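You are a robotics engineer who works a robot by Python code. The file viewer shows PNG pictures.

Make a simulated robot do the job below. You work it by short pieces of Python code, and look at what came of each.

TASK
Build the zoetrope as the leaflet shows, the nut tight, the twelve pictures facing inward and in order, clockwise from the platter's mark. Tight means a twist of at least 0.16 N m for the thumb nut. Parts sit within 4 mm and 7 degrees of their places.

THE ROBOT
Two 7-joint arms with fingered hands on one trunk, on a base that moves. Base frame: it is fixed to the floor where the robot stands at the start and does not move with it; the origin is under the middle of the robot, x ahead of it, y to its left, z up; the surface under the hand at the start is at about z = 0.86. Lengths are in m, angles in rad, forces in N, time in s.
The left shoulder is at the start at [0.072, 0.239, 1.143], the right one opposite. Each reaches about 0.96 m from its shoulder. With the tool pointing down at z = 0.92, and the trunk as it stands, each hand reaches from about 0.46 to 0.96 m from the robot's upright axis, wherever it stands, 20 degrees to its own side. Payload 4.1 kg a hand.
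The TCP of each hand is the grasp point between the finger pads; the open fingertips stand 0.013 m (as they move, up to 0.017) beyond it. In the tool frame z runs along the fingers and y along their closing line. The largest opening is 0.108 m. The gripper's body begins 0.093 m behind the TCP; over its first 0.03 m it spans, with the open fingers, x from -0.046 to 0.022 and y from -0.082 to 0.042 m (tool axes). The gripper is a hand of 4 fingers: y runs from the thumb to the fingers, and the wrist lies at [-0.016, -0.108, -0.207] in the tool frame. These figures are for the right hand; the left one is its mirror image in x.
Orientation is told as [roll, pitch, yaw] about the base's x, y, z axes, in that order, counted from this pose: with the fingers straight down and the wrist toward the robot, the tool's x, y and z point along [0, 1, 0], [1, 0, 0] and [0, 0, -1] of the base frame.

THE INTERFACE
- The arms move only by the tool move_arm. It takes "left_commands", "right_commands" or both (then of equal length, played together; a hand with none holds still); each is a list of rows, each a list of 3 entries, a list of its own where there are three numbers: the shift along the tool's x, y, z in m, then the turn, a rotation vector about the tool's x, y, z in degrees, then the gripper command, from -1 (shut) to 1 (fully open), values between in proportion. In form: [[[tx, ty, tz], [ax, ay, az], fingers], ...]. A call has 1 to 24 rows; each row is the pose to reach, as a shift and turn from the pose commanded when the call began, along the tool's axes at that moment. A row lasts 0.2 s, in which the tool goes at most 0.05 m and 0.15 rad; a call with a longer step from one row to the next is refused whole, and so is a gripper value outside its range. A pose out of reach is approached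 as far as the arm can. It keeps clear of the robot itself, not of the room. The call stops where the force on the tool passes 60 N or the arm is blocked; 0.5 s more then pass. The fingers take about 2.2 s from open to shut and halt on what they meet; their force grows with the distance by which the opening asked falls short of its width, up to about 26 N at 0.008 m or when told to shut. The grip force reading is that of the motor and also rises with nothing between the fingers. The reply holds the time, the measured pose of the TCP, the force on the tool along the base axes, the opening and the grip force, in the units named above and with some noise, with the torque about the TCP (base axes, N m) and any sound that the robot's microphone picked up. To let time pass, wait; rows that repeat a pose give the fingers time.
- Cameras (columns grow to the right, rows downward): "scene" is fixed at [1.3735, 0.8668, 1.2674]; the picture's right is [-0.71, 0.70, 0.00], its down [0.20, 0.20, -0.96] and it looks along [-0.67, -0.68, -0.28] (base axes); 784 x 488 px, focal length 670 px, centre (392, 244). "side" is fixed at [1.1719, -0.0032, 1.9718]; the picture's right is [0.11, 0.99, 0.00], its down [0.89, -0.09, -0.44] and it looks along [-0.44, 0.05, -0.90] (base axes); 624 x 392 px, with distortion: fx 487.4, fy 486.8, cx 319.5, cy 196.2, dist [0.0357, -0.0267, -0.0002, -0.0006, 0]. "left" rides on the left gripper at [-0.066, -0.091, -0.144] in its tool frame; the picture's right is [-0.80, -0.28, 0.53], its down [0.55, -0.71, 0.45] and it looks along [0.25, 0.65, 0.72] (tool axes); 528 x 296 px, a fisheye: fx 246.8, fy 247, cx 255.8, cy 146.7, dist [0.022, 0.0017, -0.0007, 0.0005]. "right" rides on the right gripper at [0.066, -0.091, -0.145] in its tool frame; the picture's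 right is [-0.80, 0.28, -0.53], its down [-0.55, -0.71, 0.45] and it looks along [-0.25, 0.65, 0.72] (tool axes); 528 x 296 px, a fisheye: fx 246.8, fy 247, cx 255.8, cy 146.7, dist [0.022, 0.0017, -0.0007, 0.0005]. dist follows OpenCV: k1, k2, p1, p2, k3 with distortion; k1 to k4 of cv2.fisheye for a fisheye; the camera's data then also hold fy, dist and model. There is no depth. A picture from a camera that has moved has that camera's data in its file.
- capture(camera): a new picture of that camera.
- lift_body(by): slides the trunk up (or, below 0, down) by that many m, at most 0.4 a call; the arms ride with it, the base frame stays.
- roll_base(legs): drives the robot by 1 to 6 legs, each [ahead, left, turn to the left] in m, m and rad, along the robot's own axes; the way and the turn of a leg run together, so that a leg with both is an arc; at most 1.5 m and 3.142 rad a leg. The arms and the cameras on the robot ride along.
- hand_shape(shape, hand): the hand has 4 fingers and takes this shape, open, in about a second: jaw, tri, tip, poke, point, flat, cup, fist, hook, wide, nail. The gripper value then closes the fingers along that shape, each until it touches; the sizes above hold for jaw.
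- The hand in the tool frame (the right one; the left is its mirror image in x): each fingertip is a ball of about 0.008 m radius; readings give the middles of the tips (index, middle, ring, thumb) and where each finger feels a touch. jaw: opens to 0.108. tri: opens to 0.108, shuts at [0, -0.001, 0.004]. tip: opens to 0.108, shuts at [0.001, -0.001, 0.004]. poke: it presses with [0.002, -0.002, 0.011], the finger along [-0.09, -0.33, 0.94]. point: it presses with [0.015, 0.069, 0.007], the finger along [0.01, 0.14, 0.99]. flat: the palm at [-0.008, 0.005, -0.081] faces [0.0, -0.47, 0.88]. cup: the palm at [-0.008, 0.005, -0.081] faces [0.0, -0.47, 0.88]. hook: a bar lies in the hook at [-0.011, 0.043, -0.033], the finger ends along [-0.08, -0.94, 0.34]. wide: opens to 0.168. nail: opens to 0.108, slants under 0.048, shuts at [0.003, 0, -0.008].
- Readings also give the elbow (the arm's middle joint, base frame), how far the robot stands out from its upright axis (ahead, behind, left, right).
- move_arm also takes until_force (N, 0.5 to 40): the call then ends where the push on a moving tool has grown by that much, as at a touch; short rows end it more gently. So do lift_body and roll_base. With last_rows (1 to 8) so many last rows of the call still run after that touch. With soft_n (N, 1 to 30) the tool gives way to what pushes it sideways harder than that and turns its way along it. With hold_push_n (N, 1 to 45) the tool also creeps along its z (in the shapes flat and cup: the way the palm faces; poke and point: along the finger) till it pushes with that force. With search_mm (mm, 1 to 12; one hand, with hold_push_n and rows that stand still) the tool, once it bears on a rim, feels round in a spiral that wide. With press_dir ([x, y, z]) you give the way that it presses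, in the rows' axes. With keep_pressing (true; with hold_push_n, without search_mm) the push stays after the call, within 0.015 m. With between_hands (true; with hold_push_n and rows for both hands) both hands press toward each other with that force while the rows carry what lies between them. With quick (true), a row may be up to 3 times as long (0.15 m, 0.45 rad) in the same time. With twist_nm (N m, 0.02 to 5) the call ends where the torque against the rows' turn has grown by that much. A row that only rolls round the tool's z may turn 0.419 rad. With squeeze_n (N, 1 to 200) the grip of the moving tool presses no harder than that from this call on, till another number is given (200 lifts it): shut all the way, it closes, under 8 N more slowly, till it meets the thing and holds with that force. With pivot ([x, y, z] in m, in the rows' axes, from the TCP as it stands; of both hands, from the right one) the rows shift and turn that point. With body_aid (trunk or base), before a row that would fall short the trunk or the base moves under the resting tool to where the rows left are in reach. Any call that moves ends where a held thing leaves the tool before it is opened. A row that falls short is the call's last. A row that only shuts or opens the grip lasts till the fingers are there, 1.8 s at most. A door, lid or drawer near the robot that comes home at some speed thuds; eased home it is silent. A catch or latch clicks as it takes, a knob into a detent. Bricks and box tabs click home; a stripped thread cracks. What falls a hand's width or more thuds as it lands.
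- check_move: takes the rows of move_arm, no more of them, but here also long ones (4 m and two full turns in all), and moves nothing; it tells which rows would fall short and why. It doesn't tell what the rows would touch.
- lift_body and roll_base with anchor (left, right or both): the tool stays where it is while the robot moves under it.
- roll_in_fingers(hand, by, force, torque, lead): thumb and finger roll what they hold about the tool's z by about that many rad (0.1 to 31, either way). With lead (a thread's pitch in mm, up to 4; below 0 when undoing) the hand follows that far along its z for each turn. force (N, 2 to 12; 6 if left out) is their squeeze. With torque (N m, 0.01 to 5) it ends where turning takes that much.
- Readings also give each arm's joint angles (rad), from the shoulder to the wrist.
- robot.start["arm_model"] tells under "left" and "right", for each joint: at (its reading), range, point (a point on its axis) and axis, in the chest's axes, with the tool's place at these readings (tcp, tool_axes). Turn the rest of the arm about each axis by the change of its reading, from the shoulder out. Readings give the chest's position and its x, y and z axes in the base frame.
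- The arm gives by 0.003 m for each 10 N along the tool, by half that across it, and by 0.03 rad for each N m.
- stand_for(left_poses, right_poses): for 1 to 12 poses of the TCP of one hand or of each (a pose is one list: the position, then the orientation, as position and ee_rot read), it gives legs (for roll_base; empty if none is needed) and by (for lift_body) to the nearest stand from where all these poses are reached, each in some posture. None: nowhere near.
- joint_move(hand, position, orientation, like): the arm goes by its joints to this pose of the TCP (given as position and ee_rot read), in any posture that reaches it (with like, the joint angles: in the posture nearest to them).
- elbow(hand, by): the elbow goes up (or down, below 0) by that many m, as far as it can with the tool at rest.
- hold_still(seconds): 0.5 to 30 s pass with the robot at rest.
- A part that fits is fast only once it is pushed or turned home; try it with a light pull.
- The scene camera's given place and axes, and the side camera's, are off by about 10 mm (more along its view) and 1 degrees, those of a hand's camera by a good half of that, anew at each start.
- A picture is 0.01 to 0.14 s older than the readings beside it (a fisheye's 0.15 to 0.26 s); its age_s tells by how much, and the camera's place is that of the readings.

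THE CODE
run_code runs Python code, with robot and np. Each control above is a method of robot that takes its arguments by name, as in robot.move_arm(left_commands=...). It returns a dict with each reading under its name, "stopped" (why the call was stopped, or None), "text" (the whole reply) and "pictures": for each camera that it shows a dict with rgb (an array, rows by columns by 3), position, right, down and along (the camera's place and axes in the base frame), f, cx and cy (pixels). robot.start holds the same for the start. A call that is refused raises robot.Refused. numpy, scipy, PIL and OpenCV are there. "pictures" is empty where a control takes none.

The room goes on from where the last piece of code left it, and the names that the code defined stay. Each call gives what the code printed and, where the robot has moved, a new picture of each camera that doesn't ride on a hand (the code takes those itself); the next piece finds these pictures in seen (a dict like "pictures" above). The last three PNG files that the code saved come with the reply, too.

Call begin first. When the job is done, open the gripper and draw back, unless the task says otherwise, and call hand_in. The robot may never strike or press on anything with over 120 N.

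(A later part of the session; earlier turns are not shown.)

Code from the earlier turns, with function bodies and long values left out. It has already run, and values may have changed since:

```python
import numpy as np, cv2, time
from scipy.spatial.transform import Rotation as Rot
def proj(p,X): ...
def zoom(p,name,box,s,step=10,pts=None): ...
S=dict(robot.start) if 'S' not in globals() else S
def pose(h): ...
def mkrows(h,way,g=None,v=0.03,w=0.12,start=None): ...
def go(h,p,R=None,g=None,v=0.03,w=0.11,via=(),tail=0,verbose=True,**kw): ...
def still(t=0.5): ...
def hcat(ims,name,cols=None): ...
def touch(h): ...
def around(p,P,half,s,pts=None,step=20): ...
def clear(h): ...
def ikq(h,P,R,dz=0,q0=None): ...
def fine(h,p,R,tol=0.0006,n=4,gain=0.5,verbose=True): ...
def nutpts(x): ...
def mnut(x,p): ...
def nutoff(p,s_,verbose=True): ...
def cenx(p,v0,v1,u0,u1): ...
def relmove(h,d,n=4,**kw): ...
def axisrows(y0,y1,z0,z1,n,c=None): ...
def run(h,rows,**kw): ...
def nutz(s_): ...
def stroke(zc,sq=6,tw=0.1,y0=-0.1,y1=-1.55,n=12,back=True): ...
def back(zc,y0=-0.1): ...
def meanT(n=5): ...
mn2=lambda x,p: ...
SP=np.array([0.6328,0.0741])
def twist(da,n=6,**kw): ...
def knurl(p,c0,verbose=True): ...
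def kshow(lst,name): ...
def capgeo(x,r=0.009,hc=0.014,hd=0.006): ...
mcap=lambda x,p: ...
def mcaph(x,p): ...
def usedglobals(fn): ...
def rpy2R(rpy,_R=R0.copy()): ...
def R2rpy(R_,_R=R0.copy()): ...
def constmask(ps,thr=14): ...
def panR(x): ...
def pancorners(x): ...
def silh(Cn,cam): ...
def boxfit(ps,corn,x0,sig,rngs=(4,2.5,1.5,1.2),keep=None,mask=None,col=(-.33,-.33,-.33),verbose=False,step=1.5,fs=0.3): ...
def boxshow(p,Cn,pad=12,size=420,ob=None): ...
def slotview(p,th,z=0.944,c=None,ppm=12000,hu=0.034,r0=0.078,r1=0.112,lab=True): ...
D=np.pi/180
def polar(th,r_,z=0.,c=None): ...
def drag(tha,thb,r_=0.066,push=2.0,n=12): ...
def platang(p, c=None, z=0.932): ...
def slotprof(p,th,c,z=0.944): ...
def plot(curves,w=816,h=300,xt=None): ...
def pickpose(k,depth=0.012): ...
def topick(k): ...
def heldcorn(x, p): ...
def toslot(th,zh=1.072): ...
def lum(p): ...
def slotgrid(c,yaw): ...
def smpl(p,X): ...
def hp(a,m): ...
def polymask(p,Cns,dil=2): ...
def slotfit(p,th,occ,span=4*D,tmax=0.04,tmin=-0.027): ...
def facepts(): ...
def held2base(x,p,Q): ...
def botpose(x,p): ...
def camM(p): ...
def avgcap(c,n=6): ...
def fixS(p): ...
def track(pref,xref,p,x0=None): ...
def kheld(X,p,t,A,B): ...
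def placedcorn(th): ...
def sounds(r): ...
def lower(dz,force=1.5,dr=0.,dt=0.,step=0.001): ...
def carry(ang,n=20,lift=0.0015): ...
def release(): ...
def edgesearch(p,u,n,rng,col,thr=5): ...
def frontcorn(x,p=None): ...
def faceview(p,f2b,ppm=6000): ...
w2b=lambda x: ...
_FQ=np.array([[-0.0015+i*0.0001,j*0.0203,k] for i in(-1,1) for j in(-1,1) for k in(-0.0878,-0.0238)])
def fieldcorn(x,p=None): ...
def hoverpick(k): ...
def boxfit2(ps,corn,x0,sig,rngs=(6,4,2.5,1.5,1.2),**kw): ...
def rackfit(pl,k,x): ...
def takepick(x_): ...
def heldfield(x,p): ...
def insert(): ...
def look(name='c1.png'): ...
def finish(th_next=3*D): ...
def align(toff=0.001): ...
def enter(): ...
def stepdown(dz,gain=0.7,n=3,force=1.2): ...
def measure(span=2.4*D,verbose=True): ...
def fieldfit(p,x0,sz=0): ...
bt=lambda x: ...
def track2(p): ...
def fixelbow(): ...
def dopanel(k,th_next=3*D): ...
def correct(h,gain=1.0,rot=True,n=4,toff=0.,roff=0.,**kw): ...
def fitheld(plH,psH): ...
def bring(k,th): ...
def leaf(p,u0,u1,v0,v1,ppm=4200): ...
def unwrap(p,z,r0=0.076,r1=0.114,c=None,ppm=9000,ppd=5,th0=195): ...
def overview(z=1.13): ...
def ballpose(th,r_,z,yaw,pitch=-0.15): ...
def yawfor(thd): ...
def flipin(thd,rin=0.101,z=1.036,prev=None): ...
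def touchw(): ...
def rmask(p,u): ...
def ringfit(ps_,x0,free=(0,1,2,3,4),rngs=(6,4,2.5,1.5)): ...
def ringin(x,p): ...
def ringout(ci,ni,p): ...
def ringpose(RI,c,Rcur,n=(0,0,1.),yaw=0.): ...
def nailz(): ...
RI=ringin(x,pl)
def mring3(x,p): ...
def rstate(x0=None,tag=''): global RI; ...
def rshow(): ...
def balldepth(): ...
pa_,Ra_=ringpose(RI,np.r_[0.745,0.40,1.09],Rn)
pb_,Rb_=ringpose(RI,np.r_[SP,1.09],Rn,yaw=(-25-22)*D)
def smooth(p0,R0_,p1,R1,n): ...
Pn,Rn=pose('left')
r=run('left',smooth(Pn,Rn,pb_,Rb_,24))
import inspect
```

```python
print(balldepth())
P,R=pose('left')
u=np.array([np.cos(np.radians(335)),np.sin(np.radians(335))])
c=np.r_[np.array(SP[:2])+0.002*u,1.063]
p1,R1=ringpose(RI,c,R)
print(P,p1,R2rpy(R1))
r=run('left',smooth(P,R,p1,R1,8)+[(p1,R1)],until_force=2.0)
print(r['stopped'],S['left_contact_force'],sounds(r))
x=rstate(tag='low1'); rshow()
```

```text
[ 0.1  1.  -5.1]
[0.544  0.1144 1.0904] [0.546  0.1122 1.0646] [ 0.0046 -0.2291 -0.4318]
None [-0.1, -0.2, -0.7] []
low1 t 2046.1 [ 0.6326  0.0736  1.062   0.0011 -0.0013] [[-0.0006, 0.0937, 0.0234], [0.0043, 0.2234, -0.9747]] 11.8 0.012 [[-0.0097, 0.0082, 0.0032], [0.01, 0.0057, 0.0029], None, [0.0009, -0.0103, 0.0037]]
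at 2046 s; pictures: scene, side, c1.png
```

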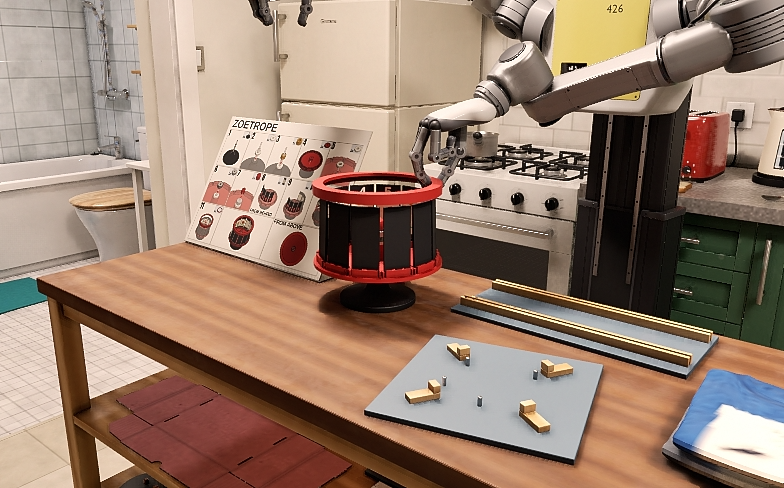

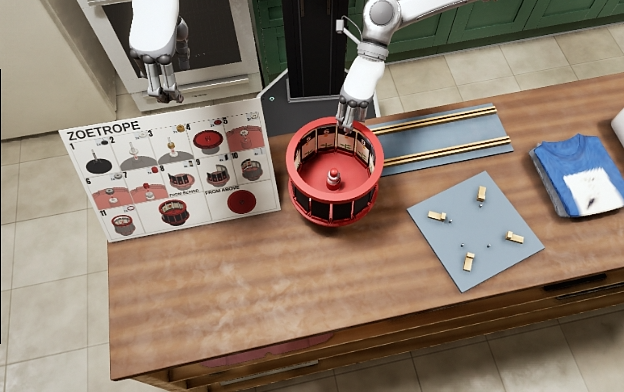

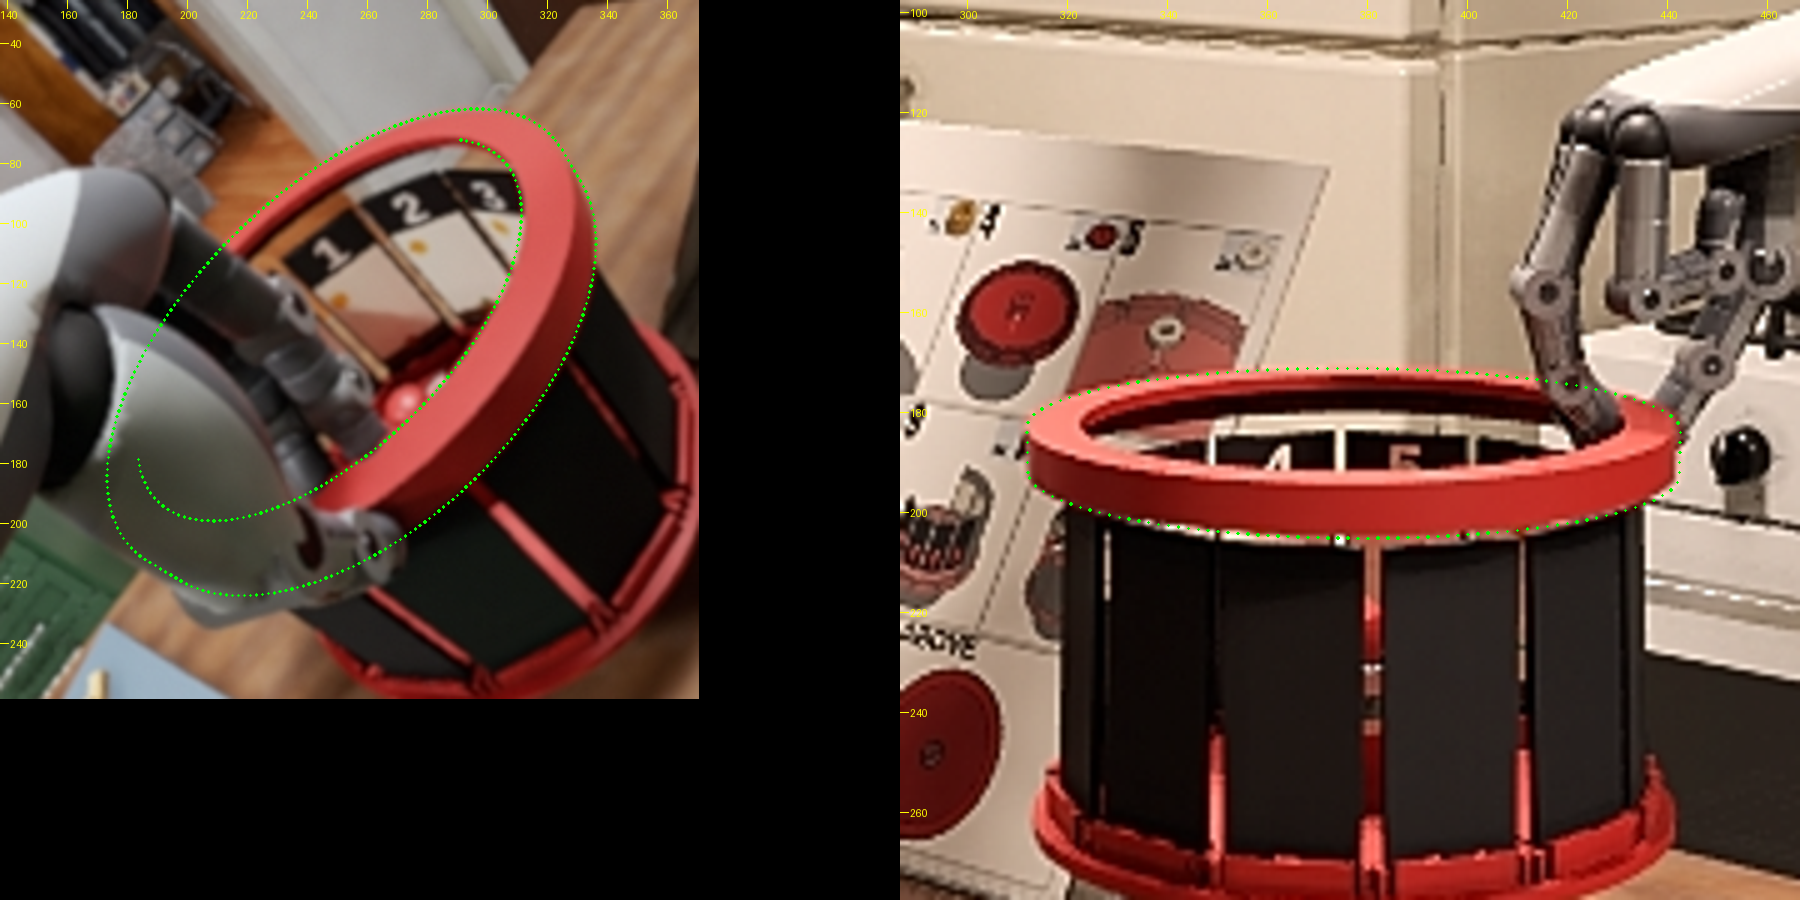

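```python
P,R=pose('left')
c=np.r_[np.array(SP[:2])+0.0005*u,1.050]
p1,R1=ringpose(RI,c,R)
print(P,p1,R2rpy(R1))
r=run('left',smooth(P,R,p1,R1,10)+[(p1,R1)],until_force=1.2)
print(r['stopped'],S['left_contact_force'],S['left_torque'],sounds(r))
x=rstate(tag='low2'); rshow(); print(balldepth())
```

```text
[0.5451 0.1145 1.0638] [0.5458 0.1148 1.0519] [ 0.0044 -0.2253 -0.4326]
None [0.7, 1.0, -0.1] [0.03, 0.04, -0.01] []
low2 t 2048.8 [ 0.6334  0.0721  1.0524 -0.0216 -0.0055] [[0.0002, 0.0928, 0.0197], [0.0232, 0.2104, -0.9774]] 12.0 0.0124 [[-0.0106, 0.0072, 0.0037], [0.0096, 0.0058, 0.0033], None, [0.0001, -0.0099, 0.0037]]
[-1.2 -0.9 -6.7]
at 2049 s; pictures: scene, side, c1.png
```

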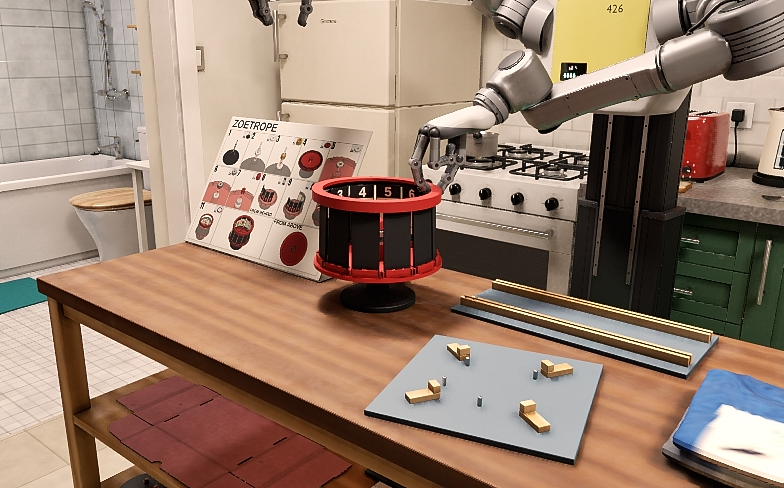

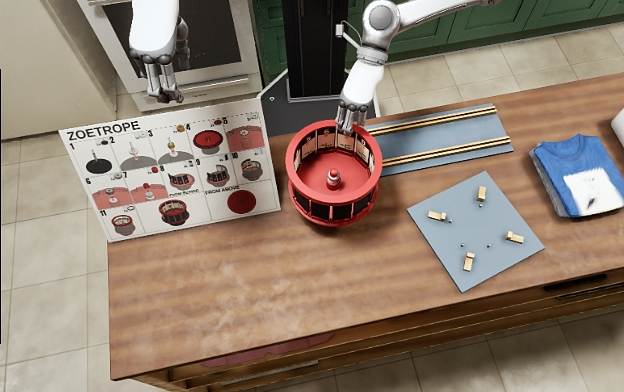

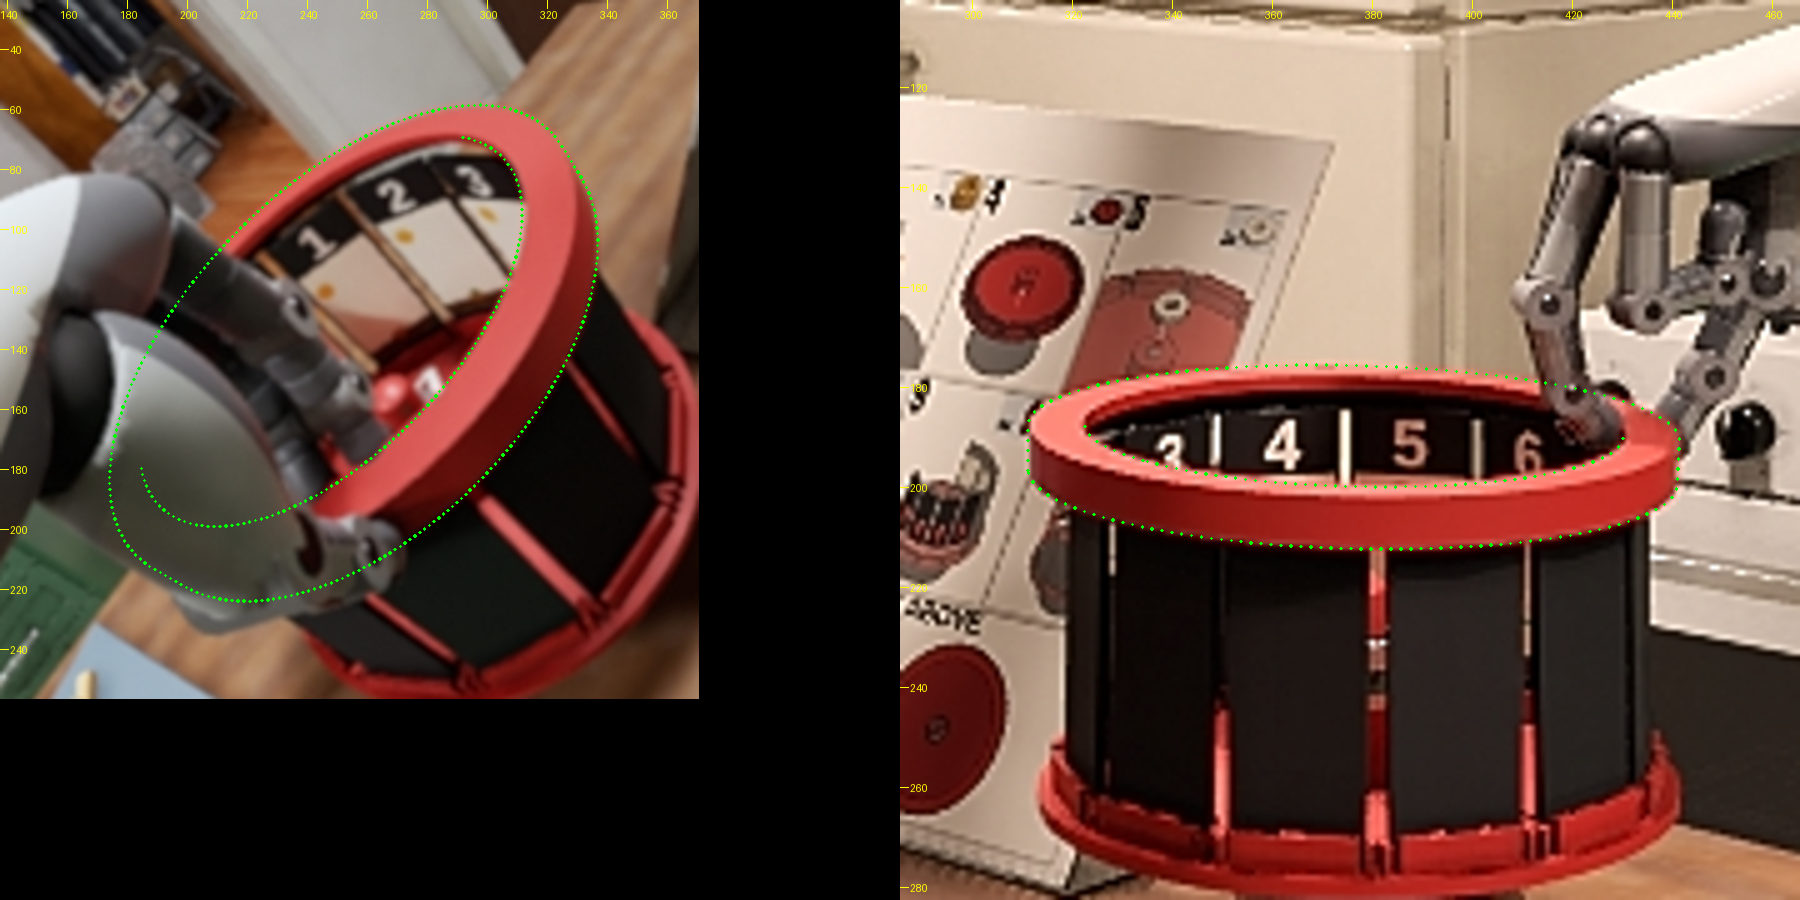

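```python
r=still(0.8)
print(r['text'][:900])
ps=avgcap('scene',4); pd=avgcap('side',4); pl=avgcap('left',3)
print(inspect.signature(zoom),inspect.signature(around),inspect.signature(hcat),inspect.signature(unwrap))
from PIL import Image
def crop(p,x0,y0,x1,y1,k,gam=1.0):
    a=np.clip(np.array(p['rgb'],float)[y0:y1,x0:x1]/255,0,1)**gam
    return Image.fromarray((a*255).astype(np.uint8)).resize(((x1-x0)*k,(y1-y0)*k),Image.BICUBIC)
crop(ps,300,160,455,290,11,0.6).save('c1.png')
crop(pd,275,105,395,235,10,0.7).save('c2.png')
crop(pl,200,45,380,260,6,0.7).save('c3.png')
```

```text
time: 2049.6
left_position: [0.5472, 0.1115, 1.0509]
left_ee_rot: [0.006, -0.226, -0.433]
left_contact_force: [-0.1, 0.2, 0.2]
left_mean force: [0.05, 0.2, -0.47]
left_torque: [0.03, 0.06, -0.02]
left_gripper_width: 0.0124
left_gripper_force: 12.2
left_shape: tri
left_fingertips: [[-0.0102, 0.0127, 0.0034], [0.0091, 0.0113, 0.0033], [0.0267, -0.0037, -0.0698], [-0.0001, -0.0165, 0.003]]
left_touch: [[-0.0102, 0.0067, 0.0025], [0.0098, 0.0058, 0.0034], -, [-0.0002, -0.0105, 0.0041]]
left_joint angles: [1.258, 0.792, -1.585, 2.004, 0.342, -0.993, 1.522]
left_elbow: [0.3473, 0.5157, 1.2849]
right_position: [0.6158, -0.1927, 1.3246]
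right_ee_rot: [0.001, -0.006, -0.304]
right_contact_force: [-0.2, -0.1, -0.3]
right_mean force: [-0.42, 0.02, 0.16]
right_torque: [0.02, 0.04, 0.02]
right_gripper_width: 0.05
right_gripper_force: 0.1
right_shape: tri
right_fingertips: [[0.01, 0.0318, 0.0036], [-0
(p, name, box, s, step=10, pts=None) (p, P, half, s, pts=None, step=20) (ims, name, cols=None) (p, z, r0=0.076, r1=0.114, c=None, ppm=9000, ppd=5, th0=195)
at 2050 s; pictures: scene, side, c1.png, c2.png, c3.png
```

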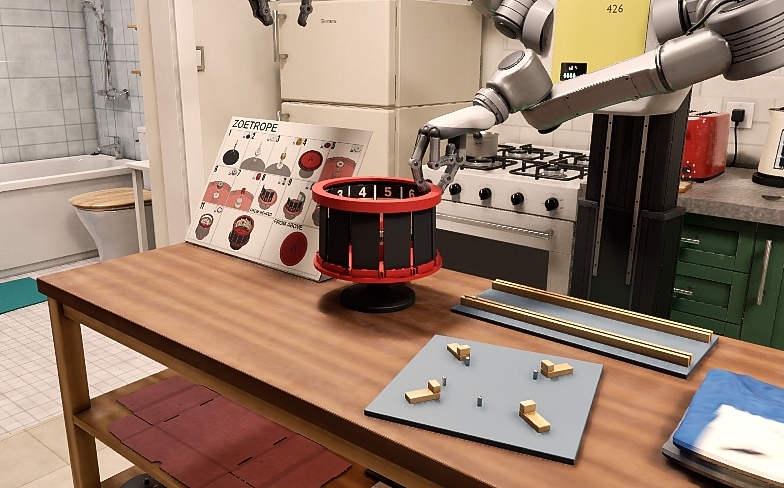

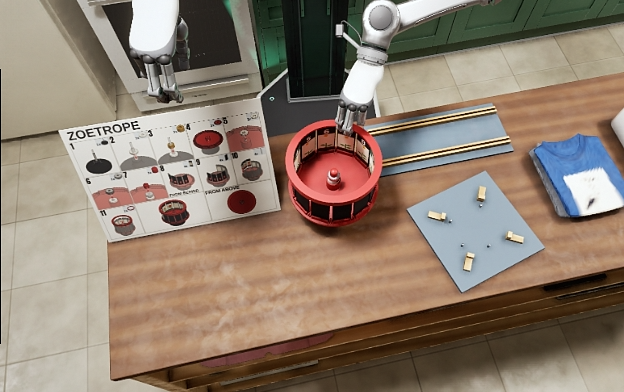

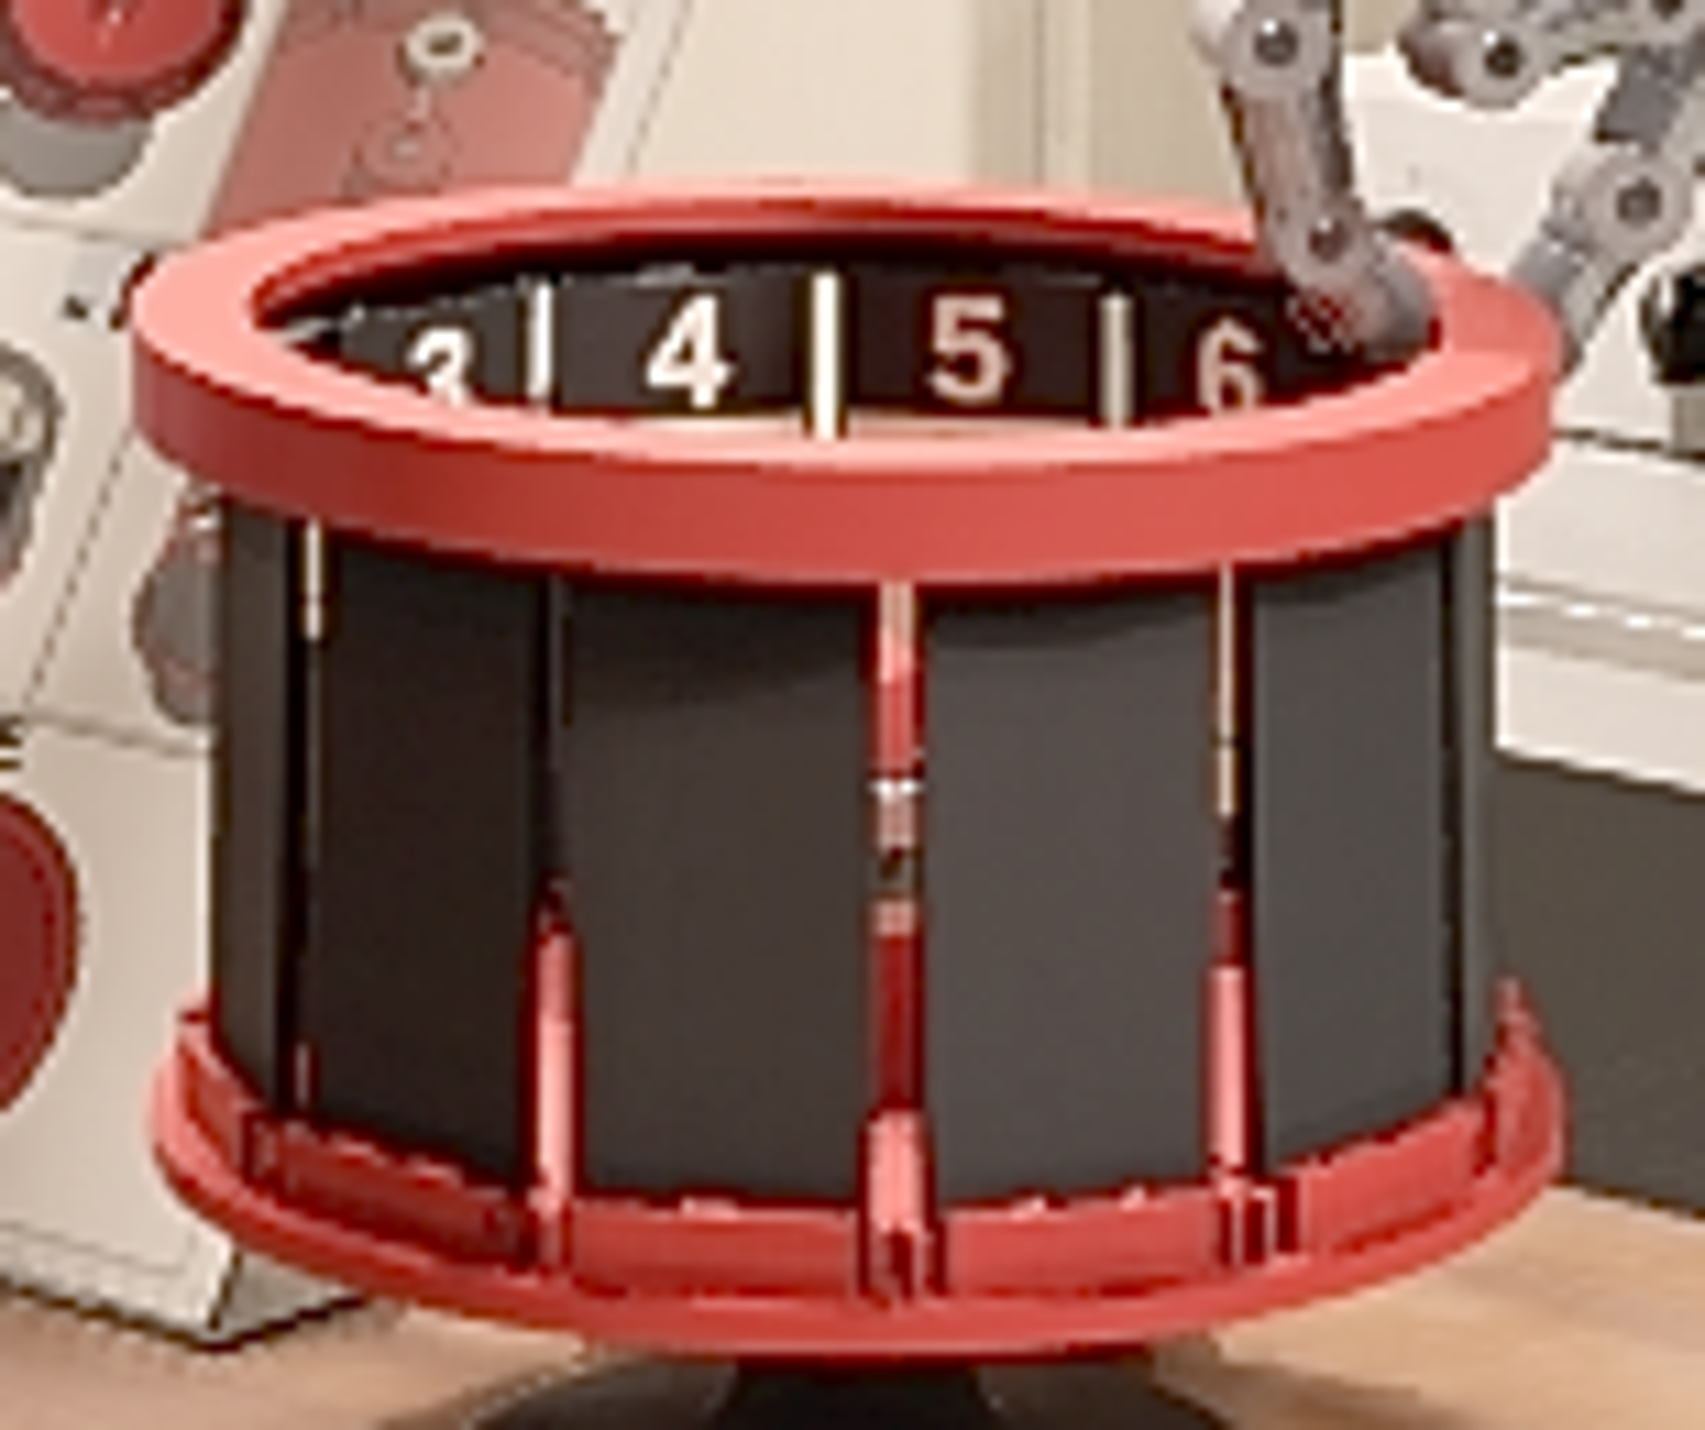

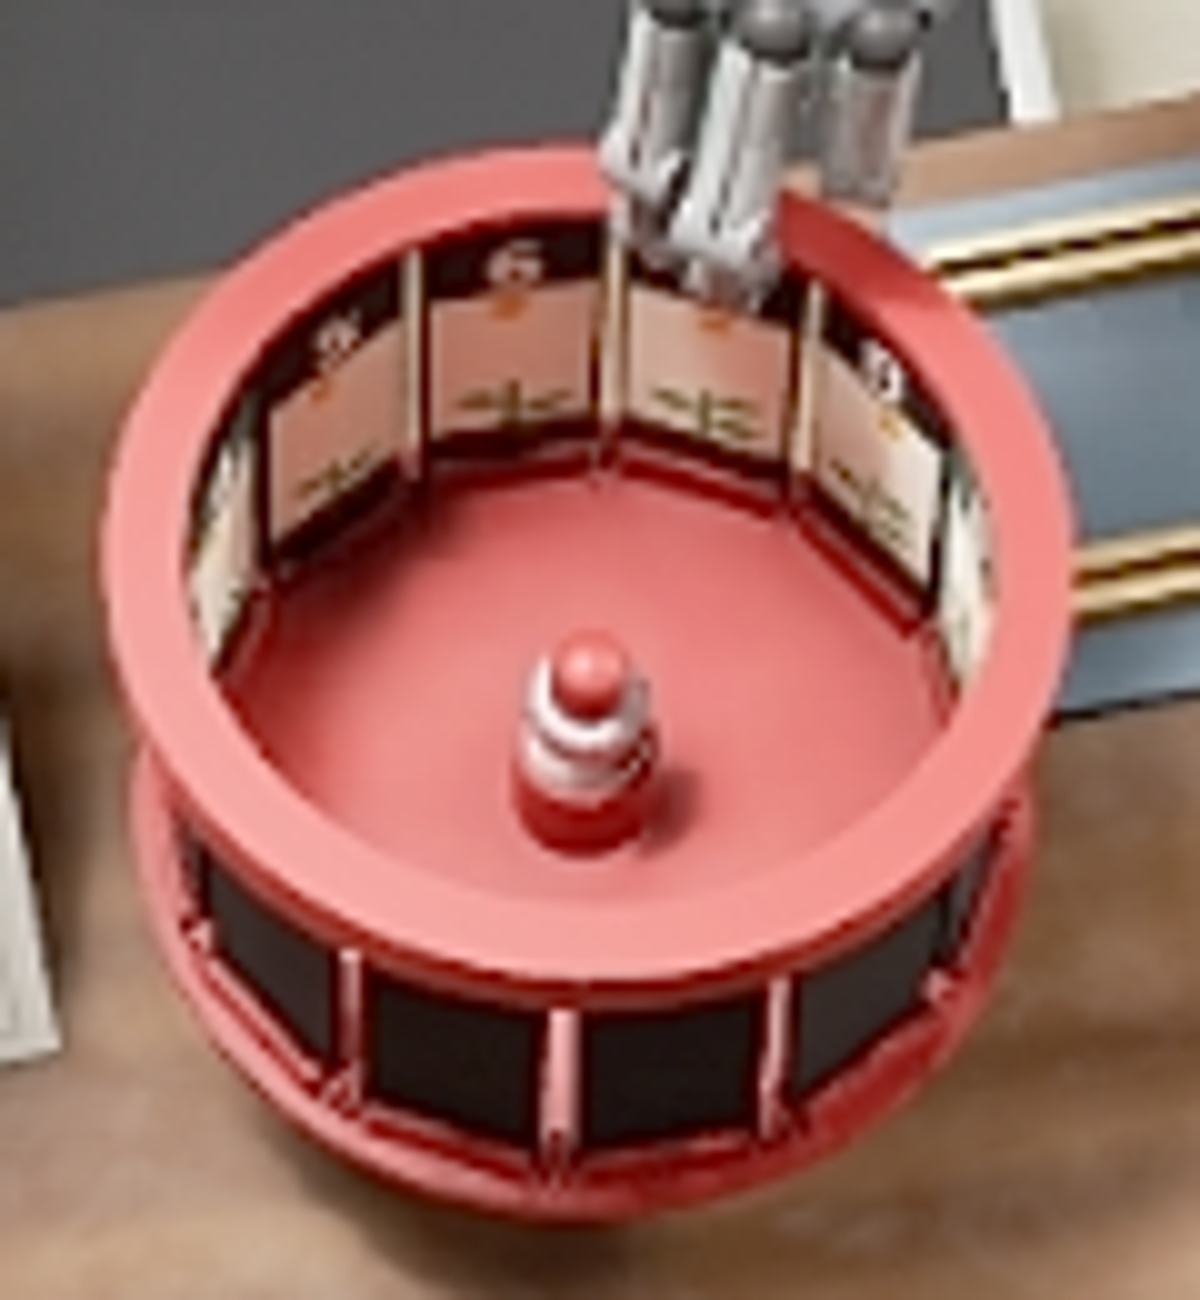

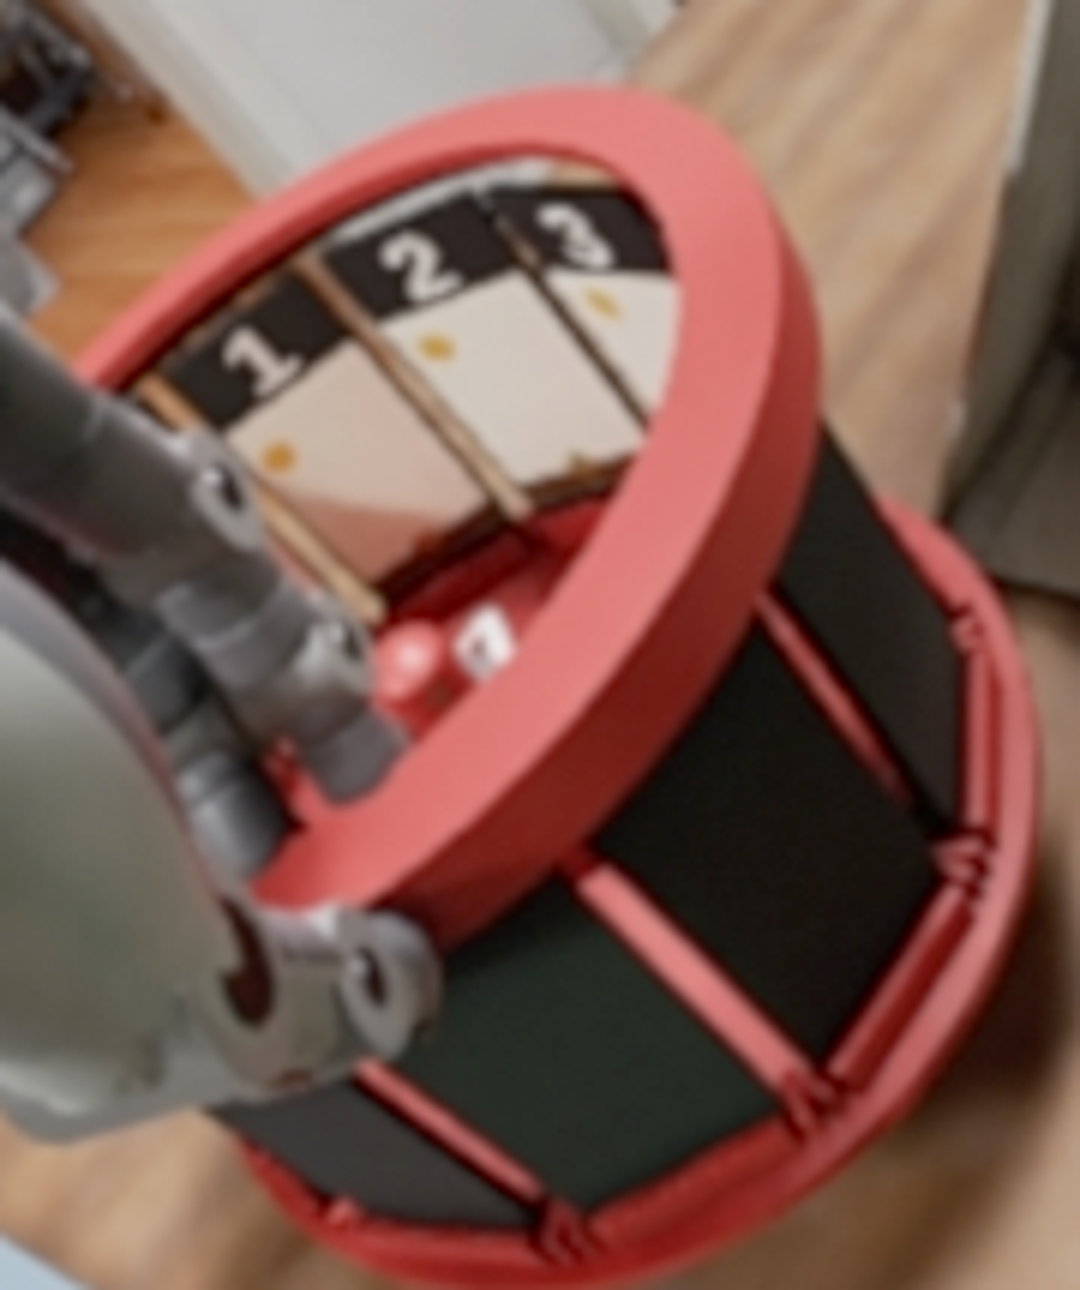

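```python
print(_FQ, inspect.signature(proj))
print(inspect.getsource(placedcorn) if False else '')
from PIL import ImageDraw
def ov(p,box,k,lines,gam=0.6):
    im=crop(p,*box,k,gam); dr=ImageDraw.Draw(im)
    for X,col in lines:
        X=np.array(X); X=np.concatenate([np.linspace(X[i],X[i+1],8) for i in range(len(X)-1)])
        uv=np.array(proj(p,X))[:,:2]
        for a,b in (uv-np.array(box[:2])+0.5)*k: dr.ellipse([a-1.5,b-1.5,a+1.5,b+1.5],fill=col)
    return im
def ptop(th,r,z=1.042,hw=0.022):
    e=np.array([np.cos(th*D),np.sin(th*D),0]); t=np.array([-e[1],e[0],0]); c=np.r_[SP[:2],0]
    return [c+e*0.095+t*hw+[0,0,0.958],c+e*r+t*hw+[0,0,z],c+e*r-t*hw+[0,0,z],c+e*0.095-t*hw+[0,0,0.958]]
L=[(ptop(th,0.090),(0,255,0)) for th in (185,215,245,275,305,335,5)]
ov(pl,(200,45,380,260),7,L).save('c1.png')
ov(ps,(300,160,455,290),11,L).save('c2.png')
```

```text
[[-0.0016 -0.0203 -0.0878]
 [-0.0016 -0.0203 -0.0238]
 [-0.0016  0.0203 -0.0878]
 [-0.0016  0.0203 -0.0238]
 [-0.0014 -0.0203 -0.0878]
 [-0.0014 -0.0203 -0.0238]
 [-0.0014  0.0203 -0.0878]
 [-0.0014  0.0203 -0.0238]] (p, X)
at 2050 s; pictures: c1.png, c2.png
```

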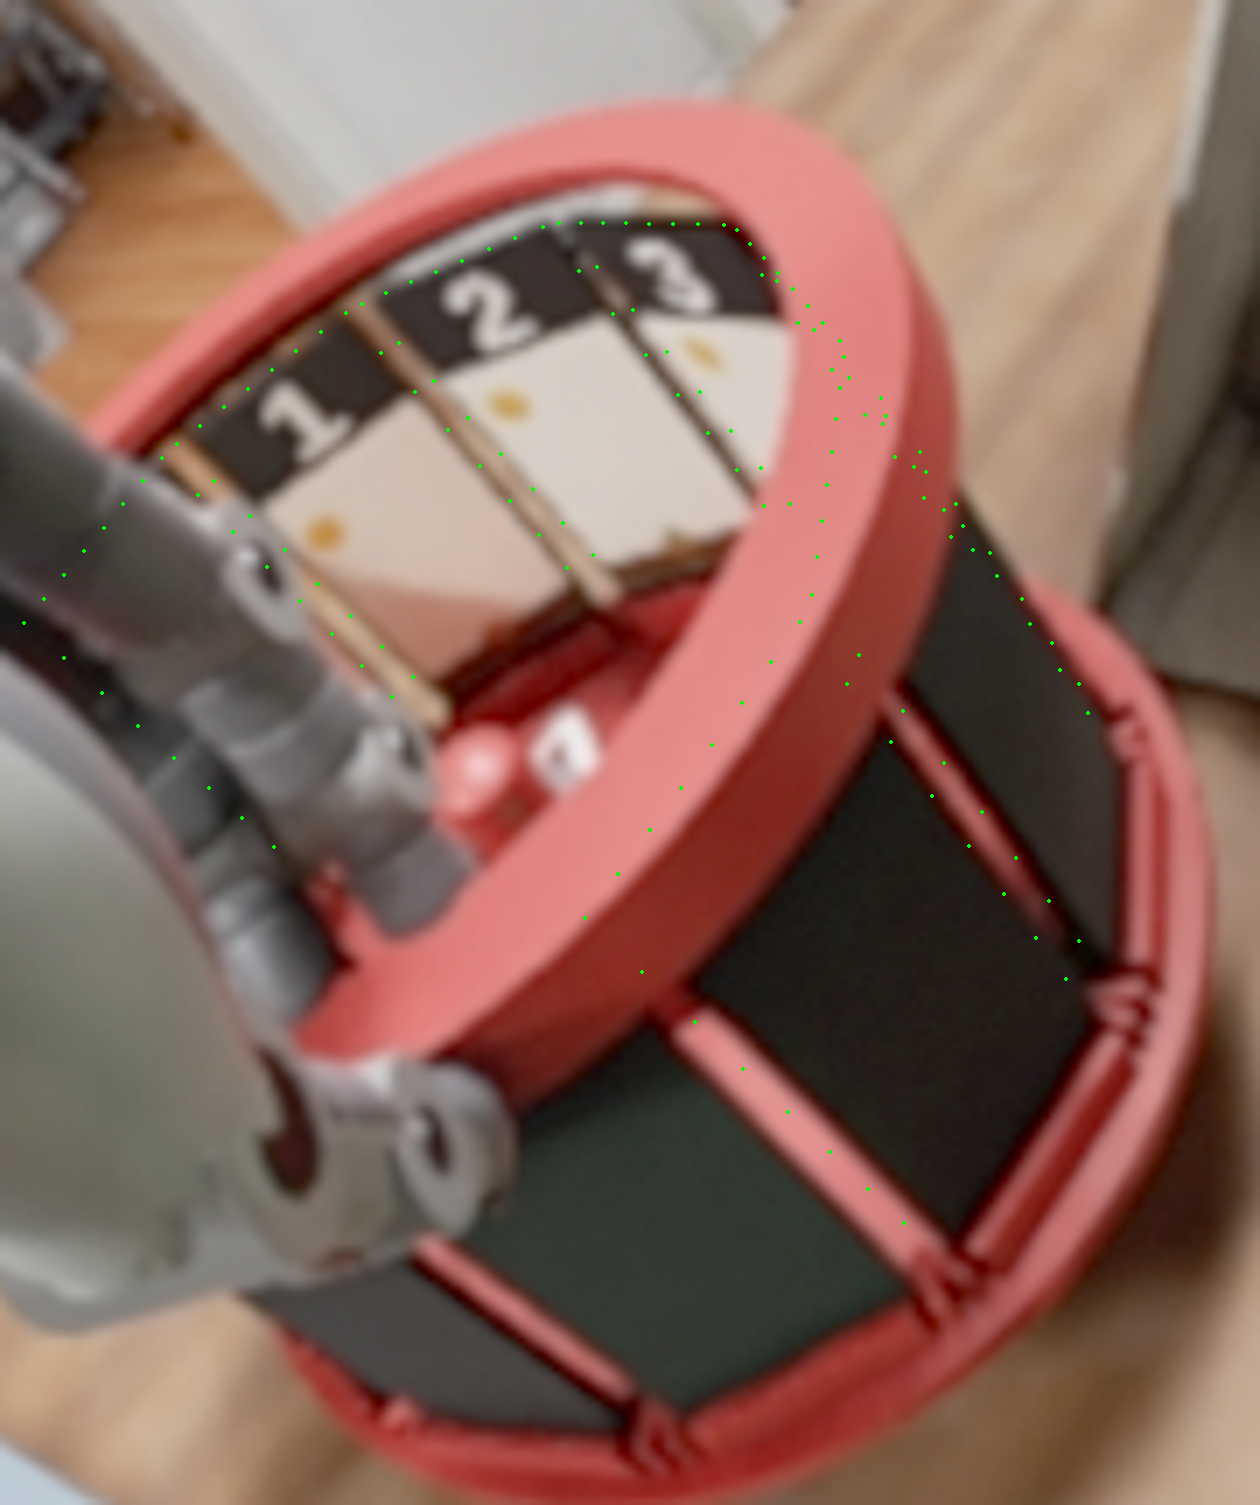

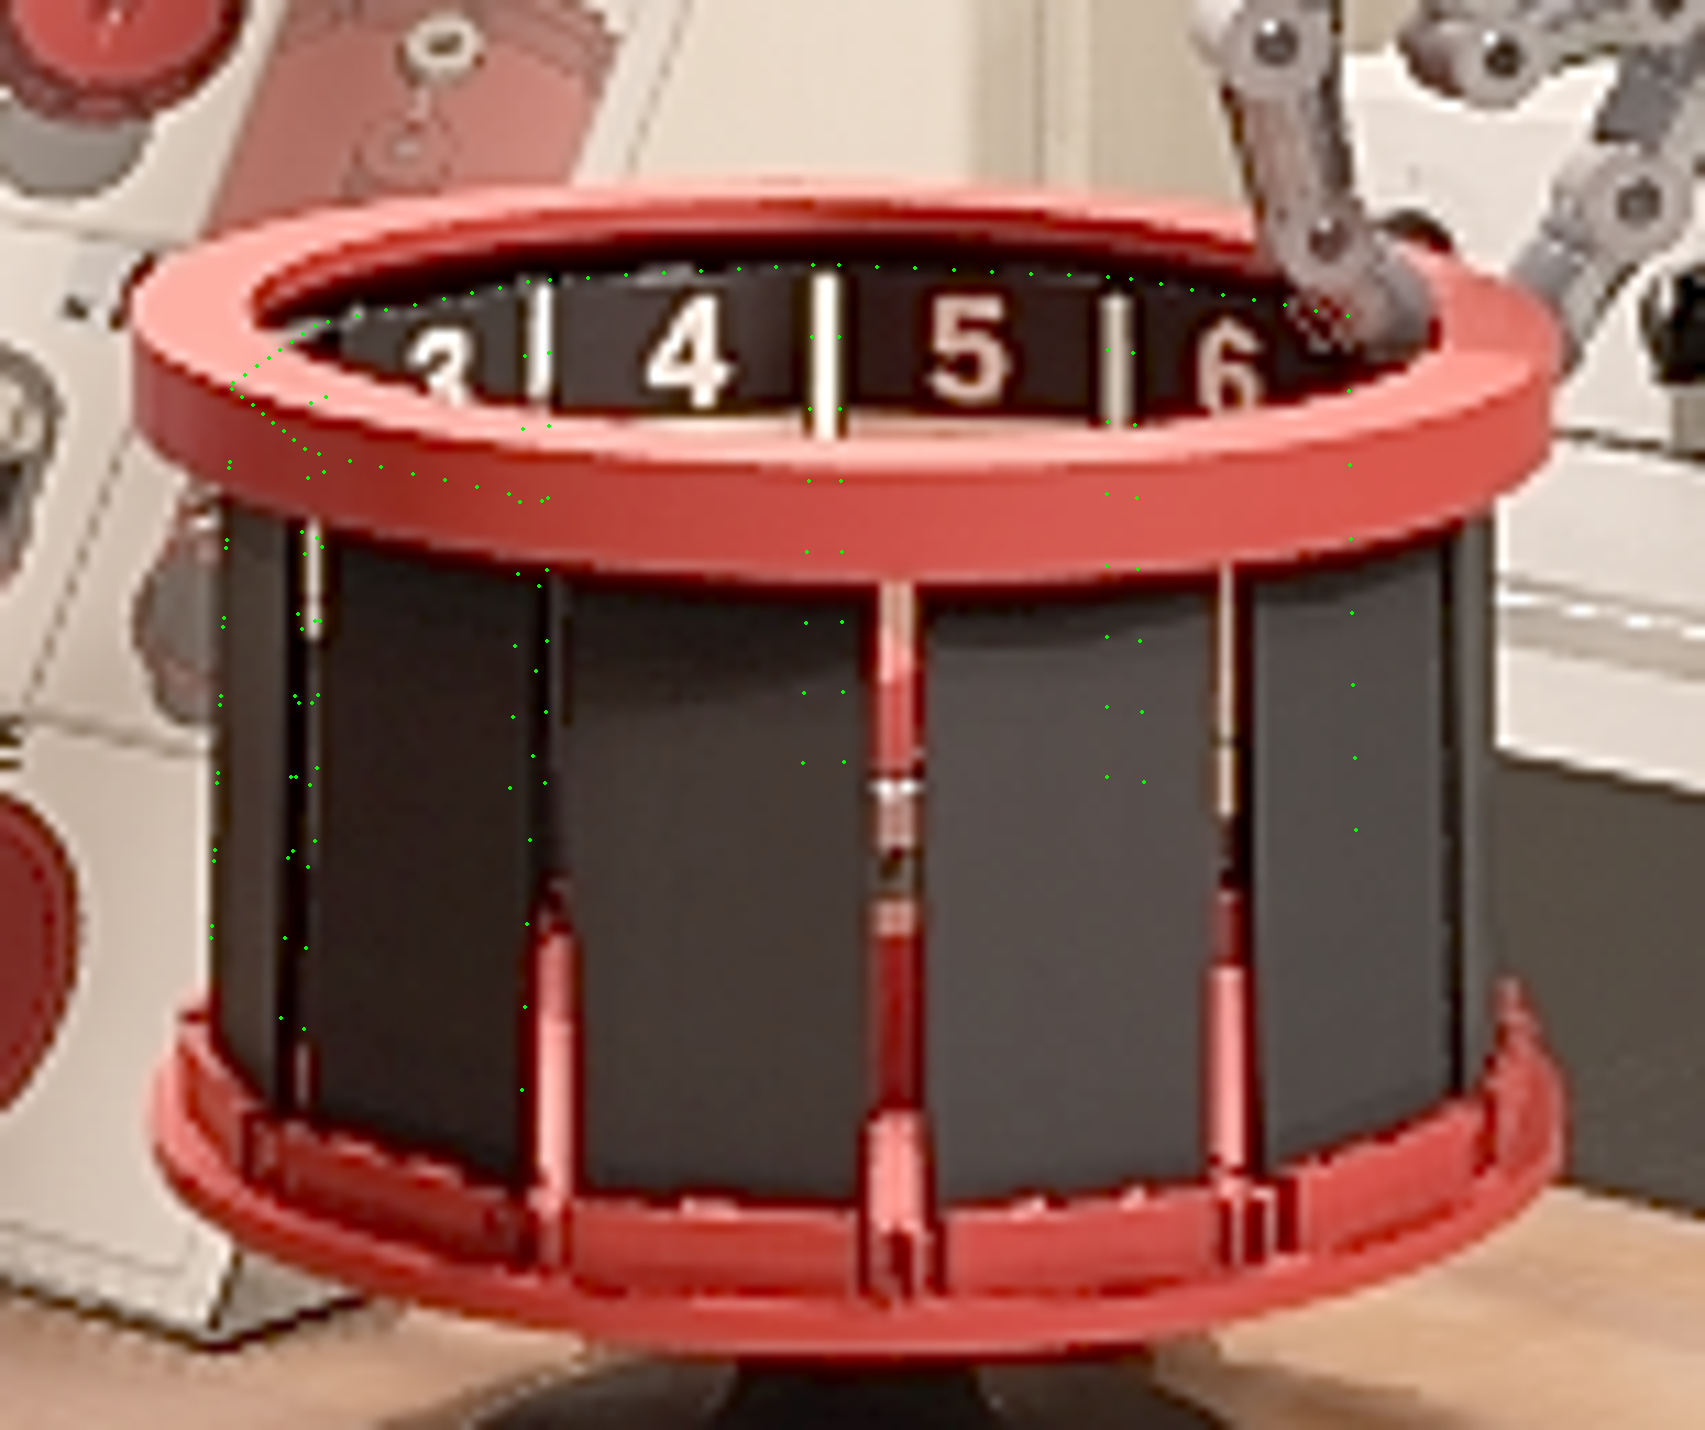

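```python
x=rstate(tag='now')
P,R=pose('left')
c=np.r_[np.array(SP[:2]),1.0515]
p1,R1=ringpose(RI,c,R)
print(P,p1,R2rpy(R1),S['chest position'])
r=run('left',smooth(P,R,p1,R1,6)+[(p1,R1)]*3,until_force=1.5)
print(r['stopped'],S['left_mean force'],S['left_torque'],sounds(r),S['left_position'],S['left_ee_rot'],S['chest position'])
x=rstate(tag='lev'); rshow(); print(balldepth())
```

```text
now t 2049.6 [ 0.6335  0.0721  1.0524 -0.0229 -0.0056] [[0.0003, 0.0928, 0.0197], [0.0243, 0.2097, -0.9775]] 12.2 0.0124 [[-0.0102, 0.0067, 0.0025], [0.0098, 0.0058, 0.0034], None, [-0.0002, -0.0105, 0.0041]]
[0.5472 0.1115 1.0509] [0.5465 0.1135 1.0513] [ 0.0248 -0.2113 -0.4371] [-0.1002, 0.1008, 1.3318]
None [-0.16, 0.13, -0.45] [0.04, 0.02, 0.0] [] [0.5464, 0.1152, 1.0513] [0.024, -0.209, -0.44] [-0.1002, 0.1008, 1.3318]
lev t 2051.9 [0.6306 0.0749 1.0498 0.0046 0.0045] [[-0.0011, 0.091, 0.0208], [0.0212, 0.2134, -0.9767]] 12.1 0.0124 [[-0.0105, 0.0079, 0.0029], [0.0102, 0.0055, 0.0031], None, [0.0007, -0.0098, 0.0041]]
[ 0.1  0.3 -5.5]
at 2052 s; pictures: scene, side, c1.png
```

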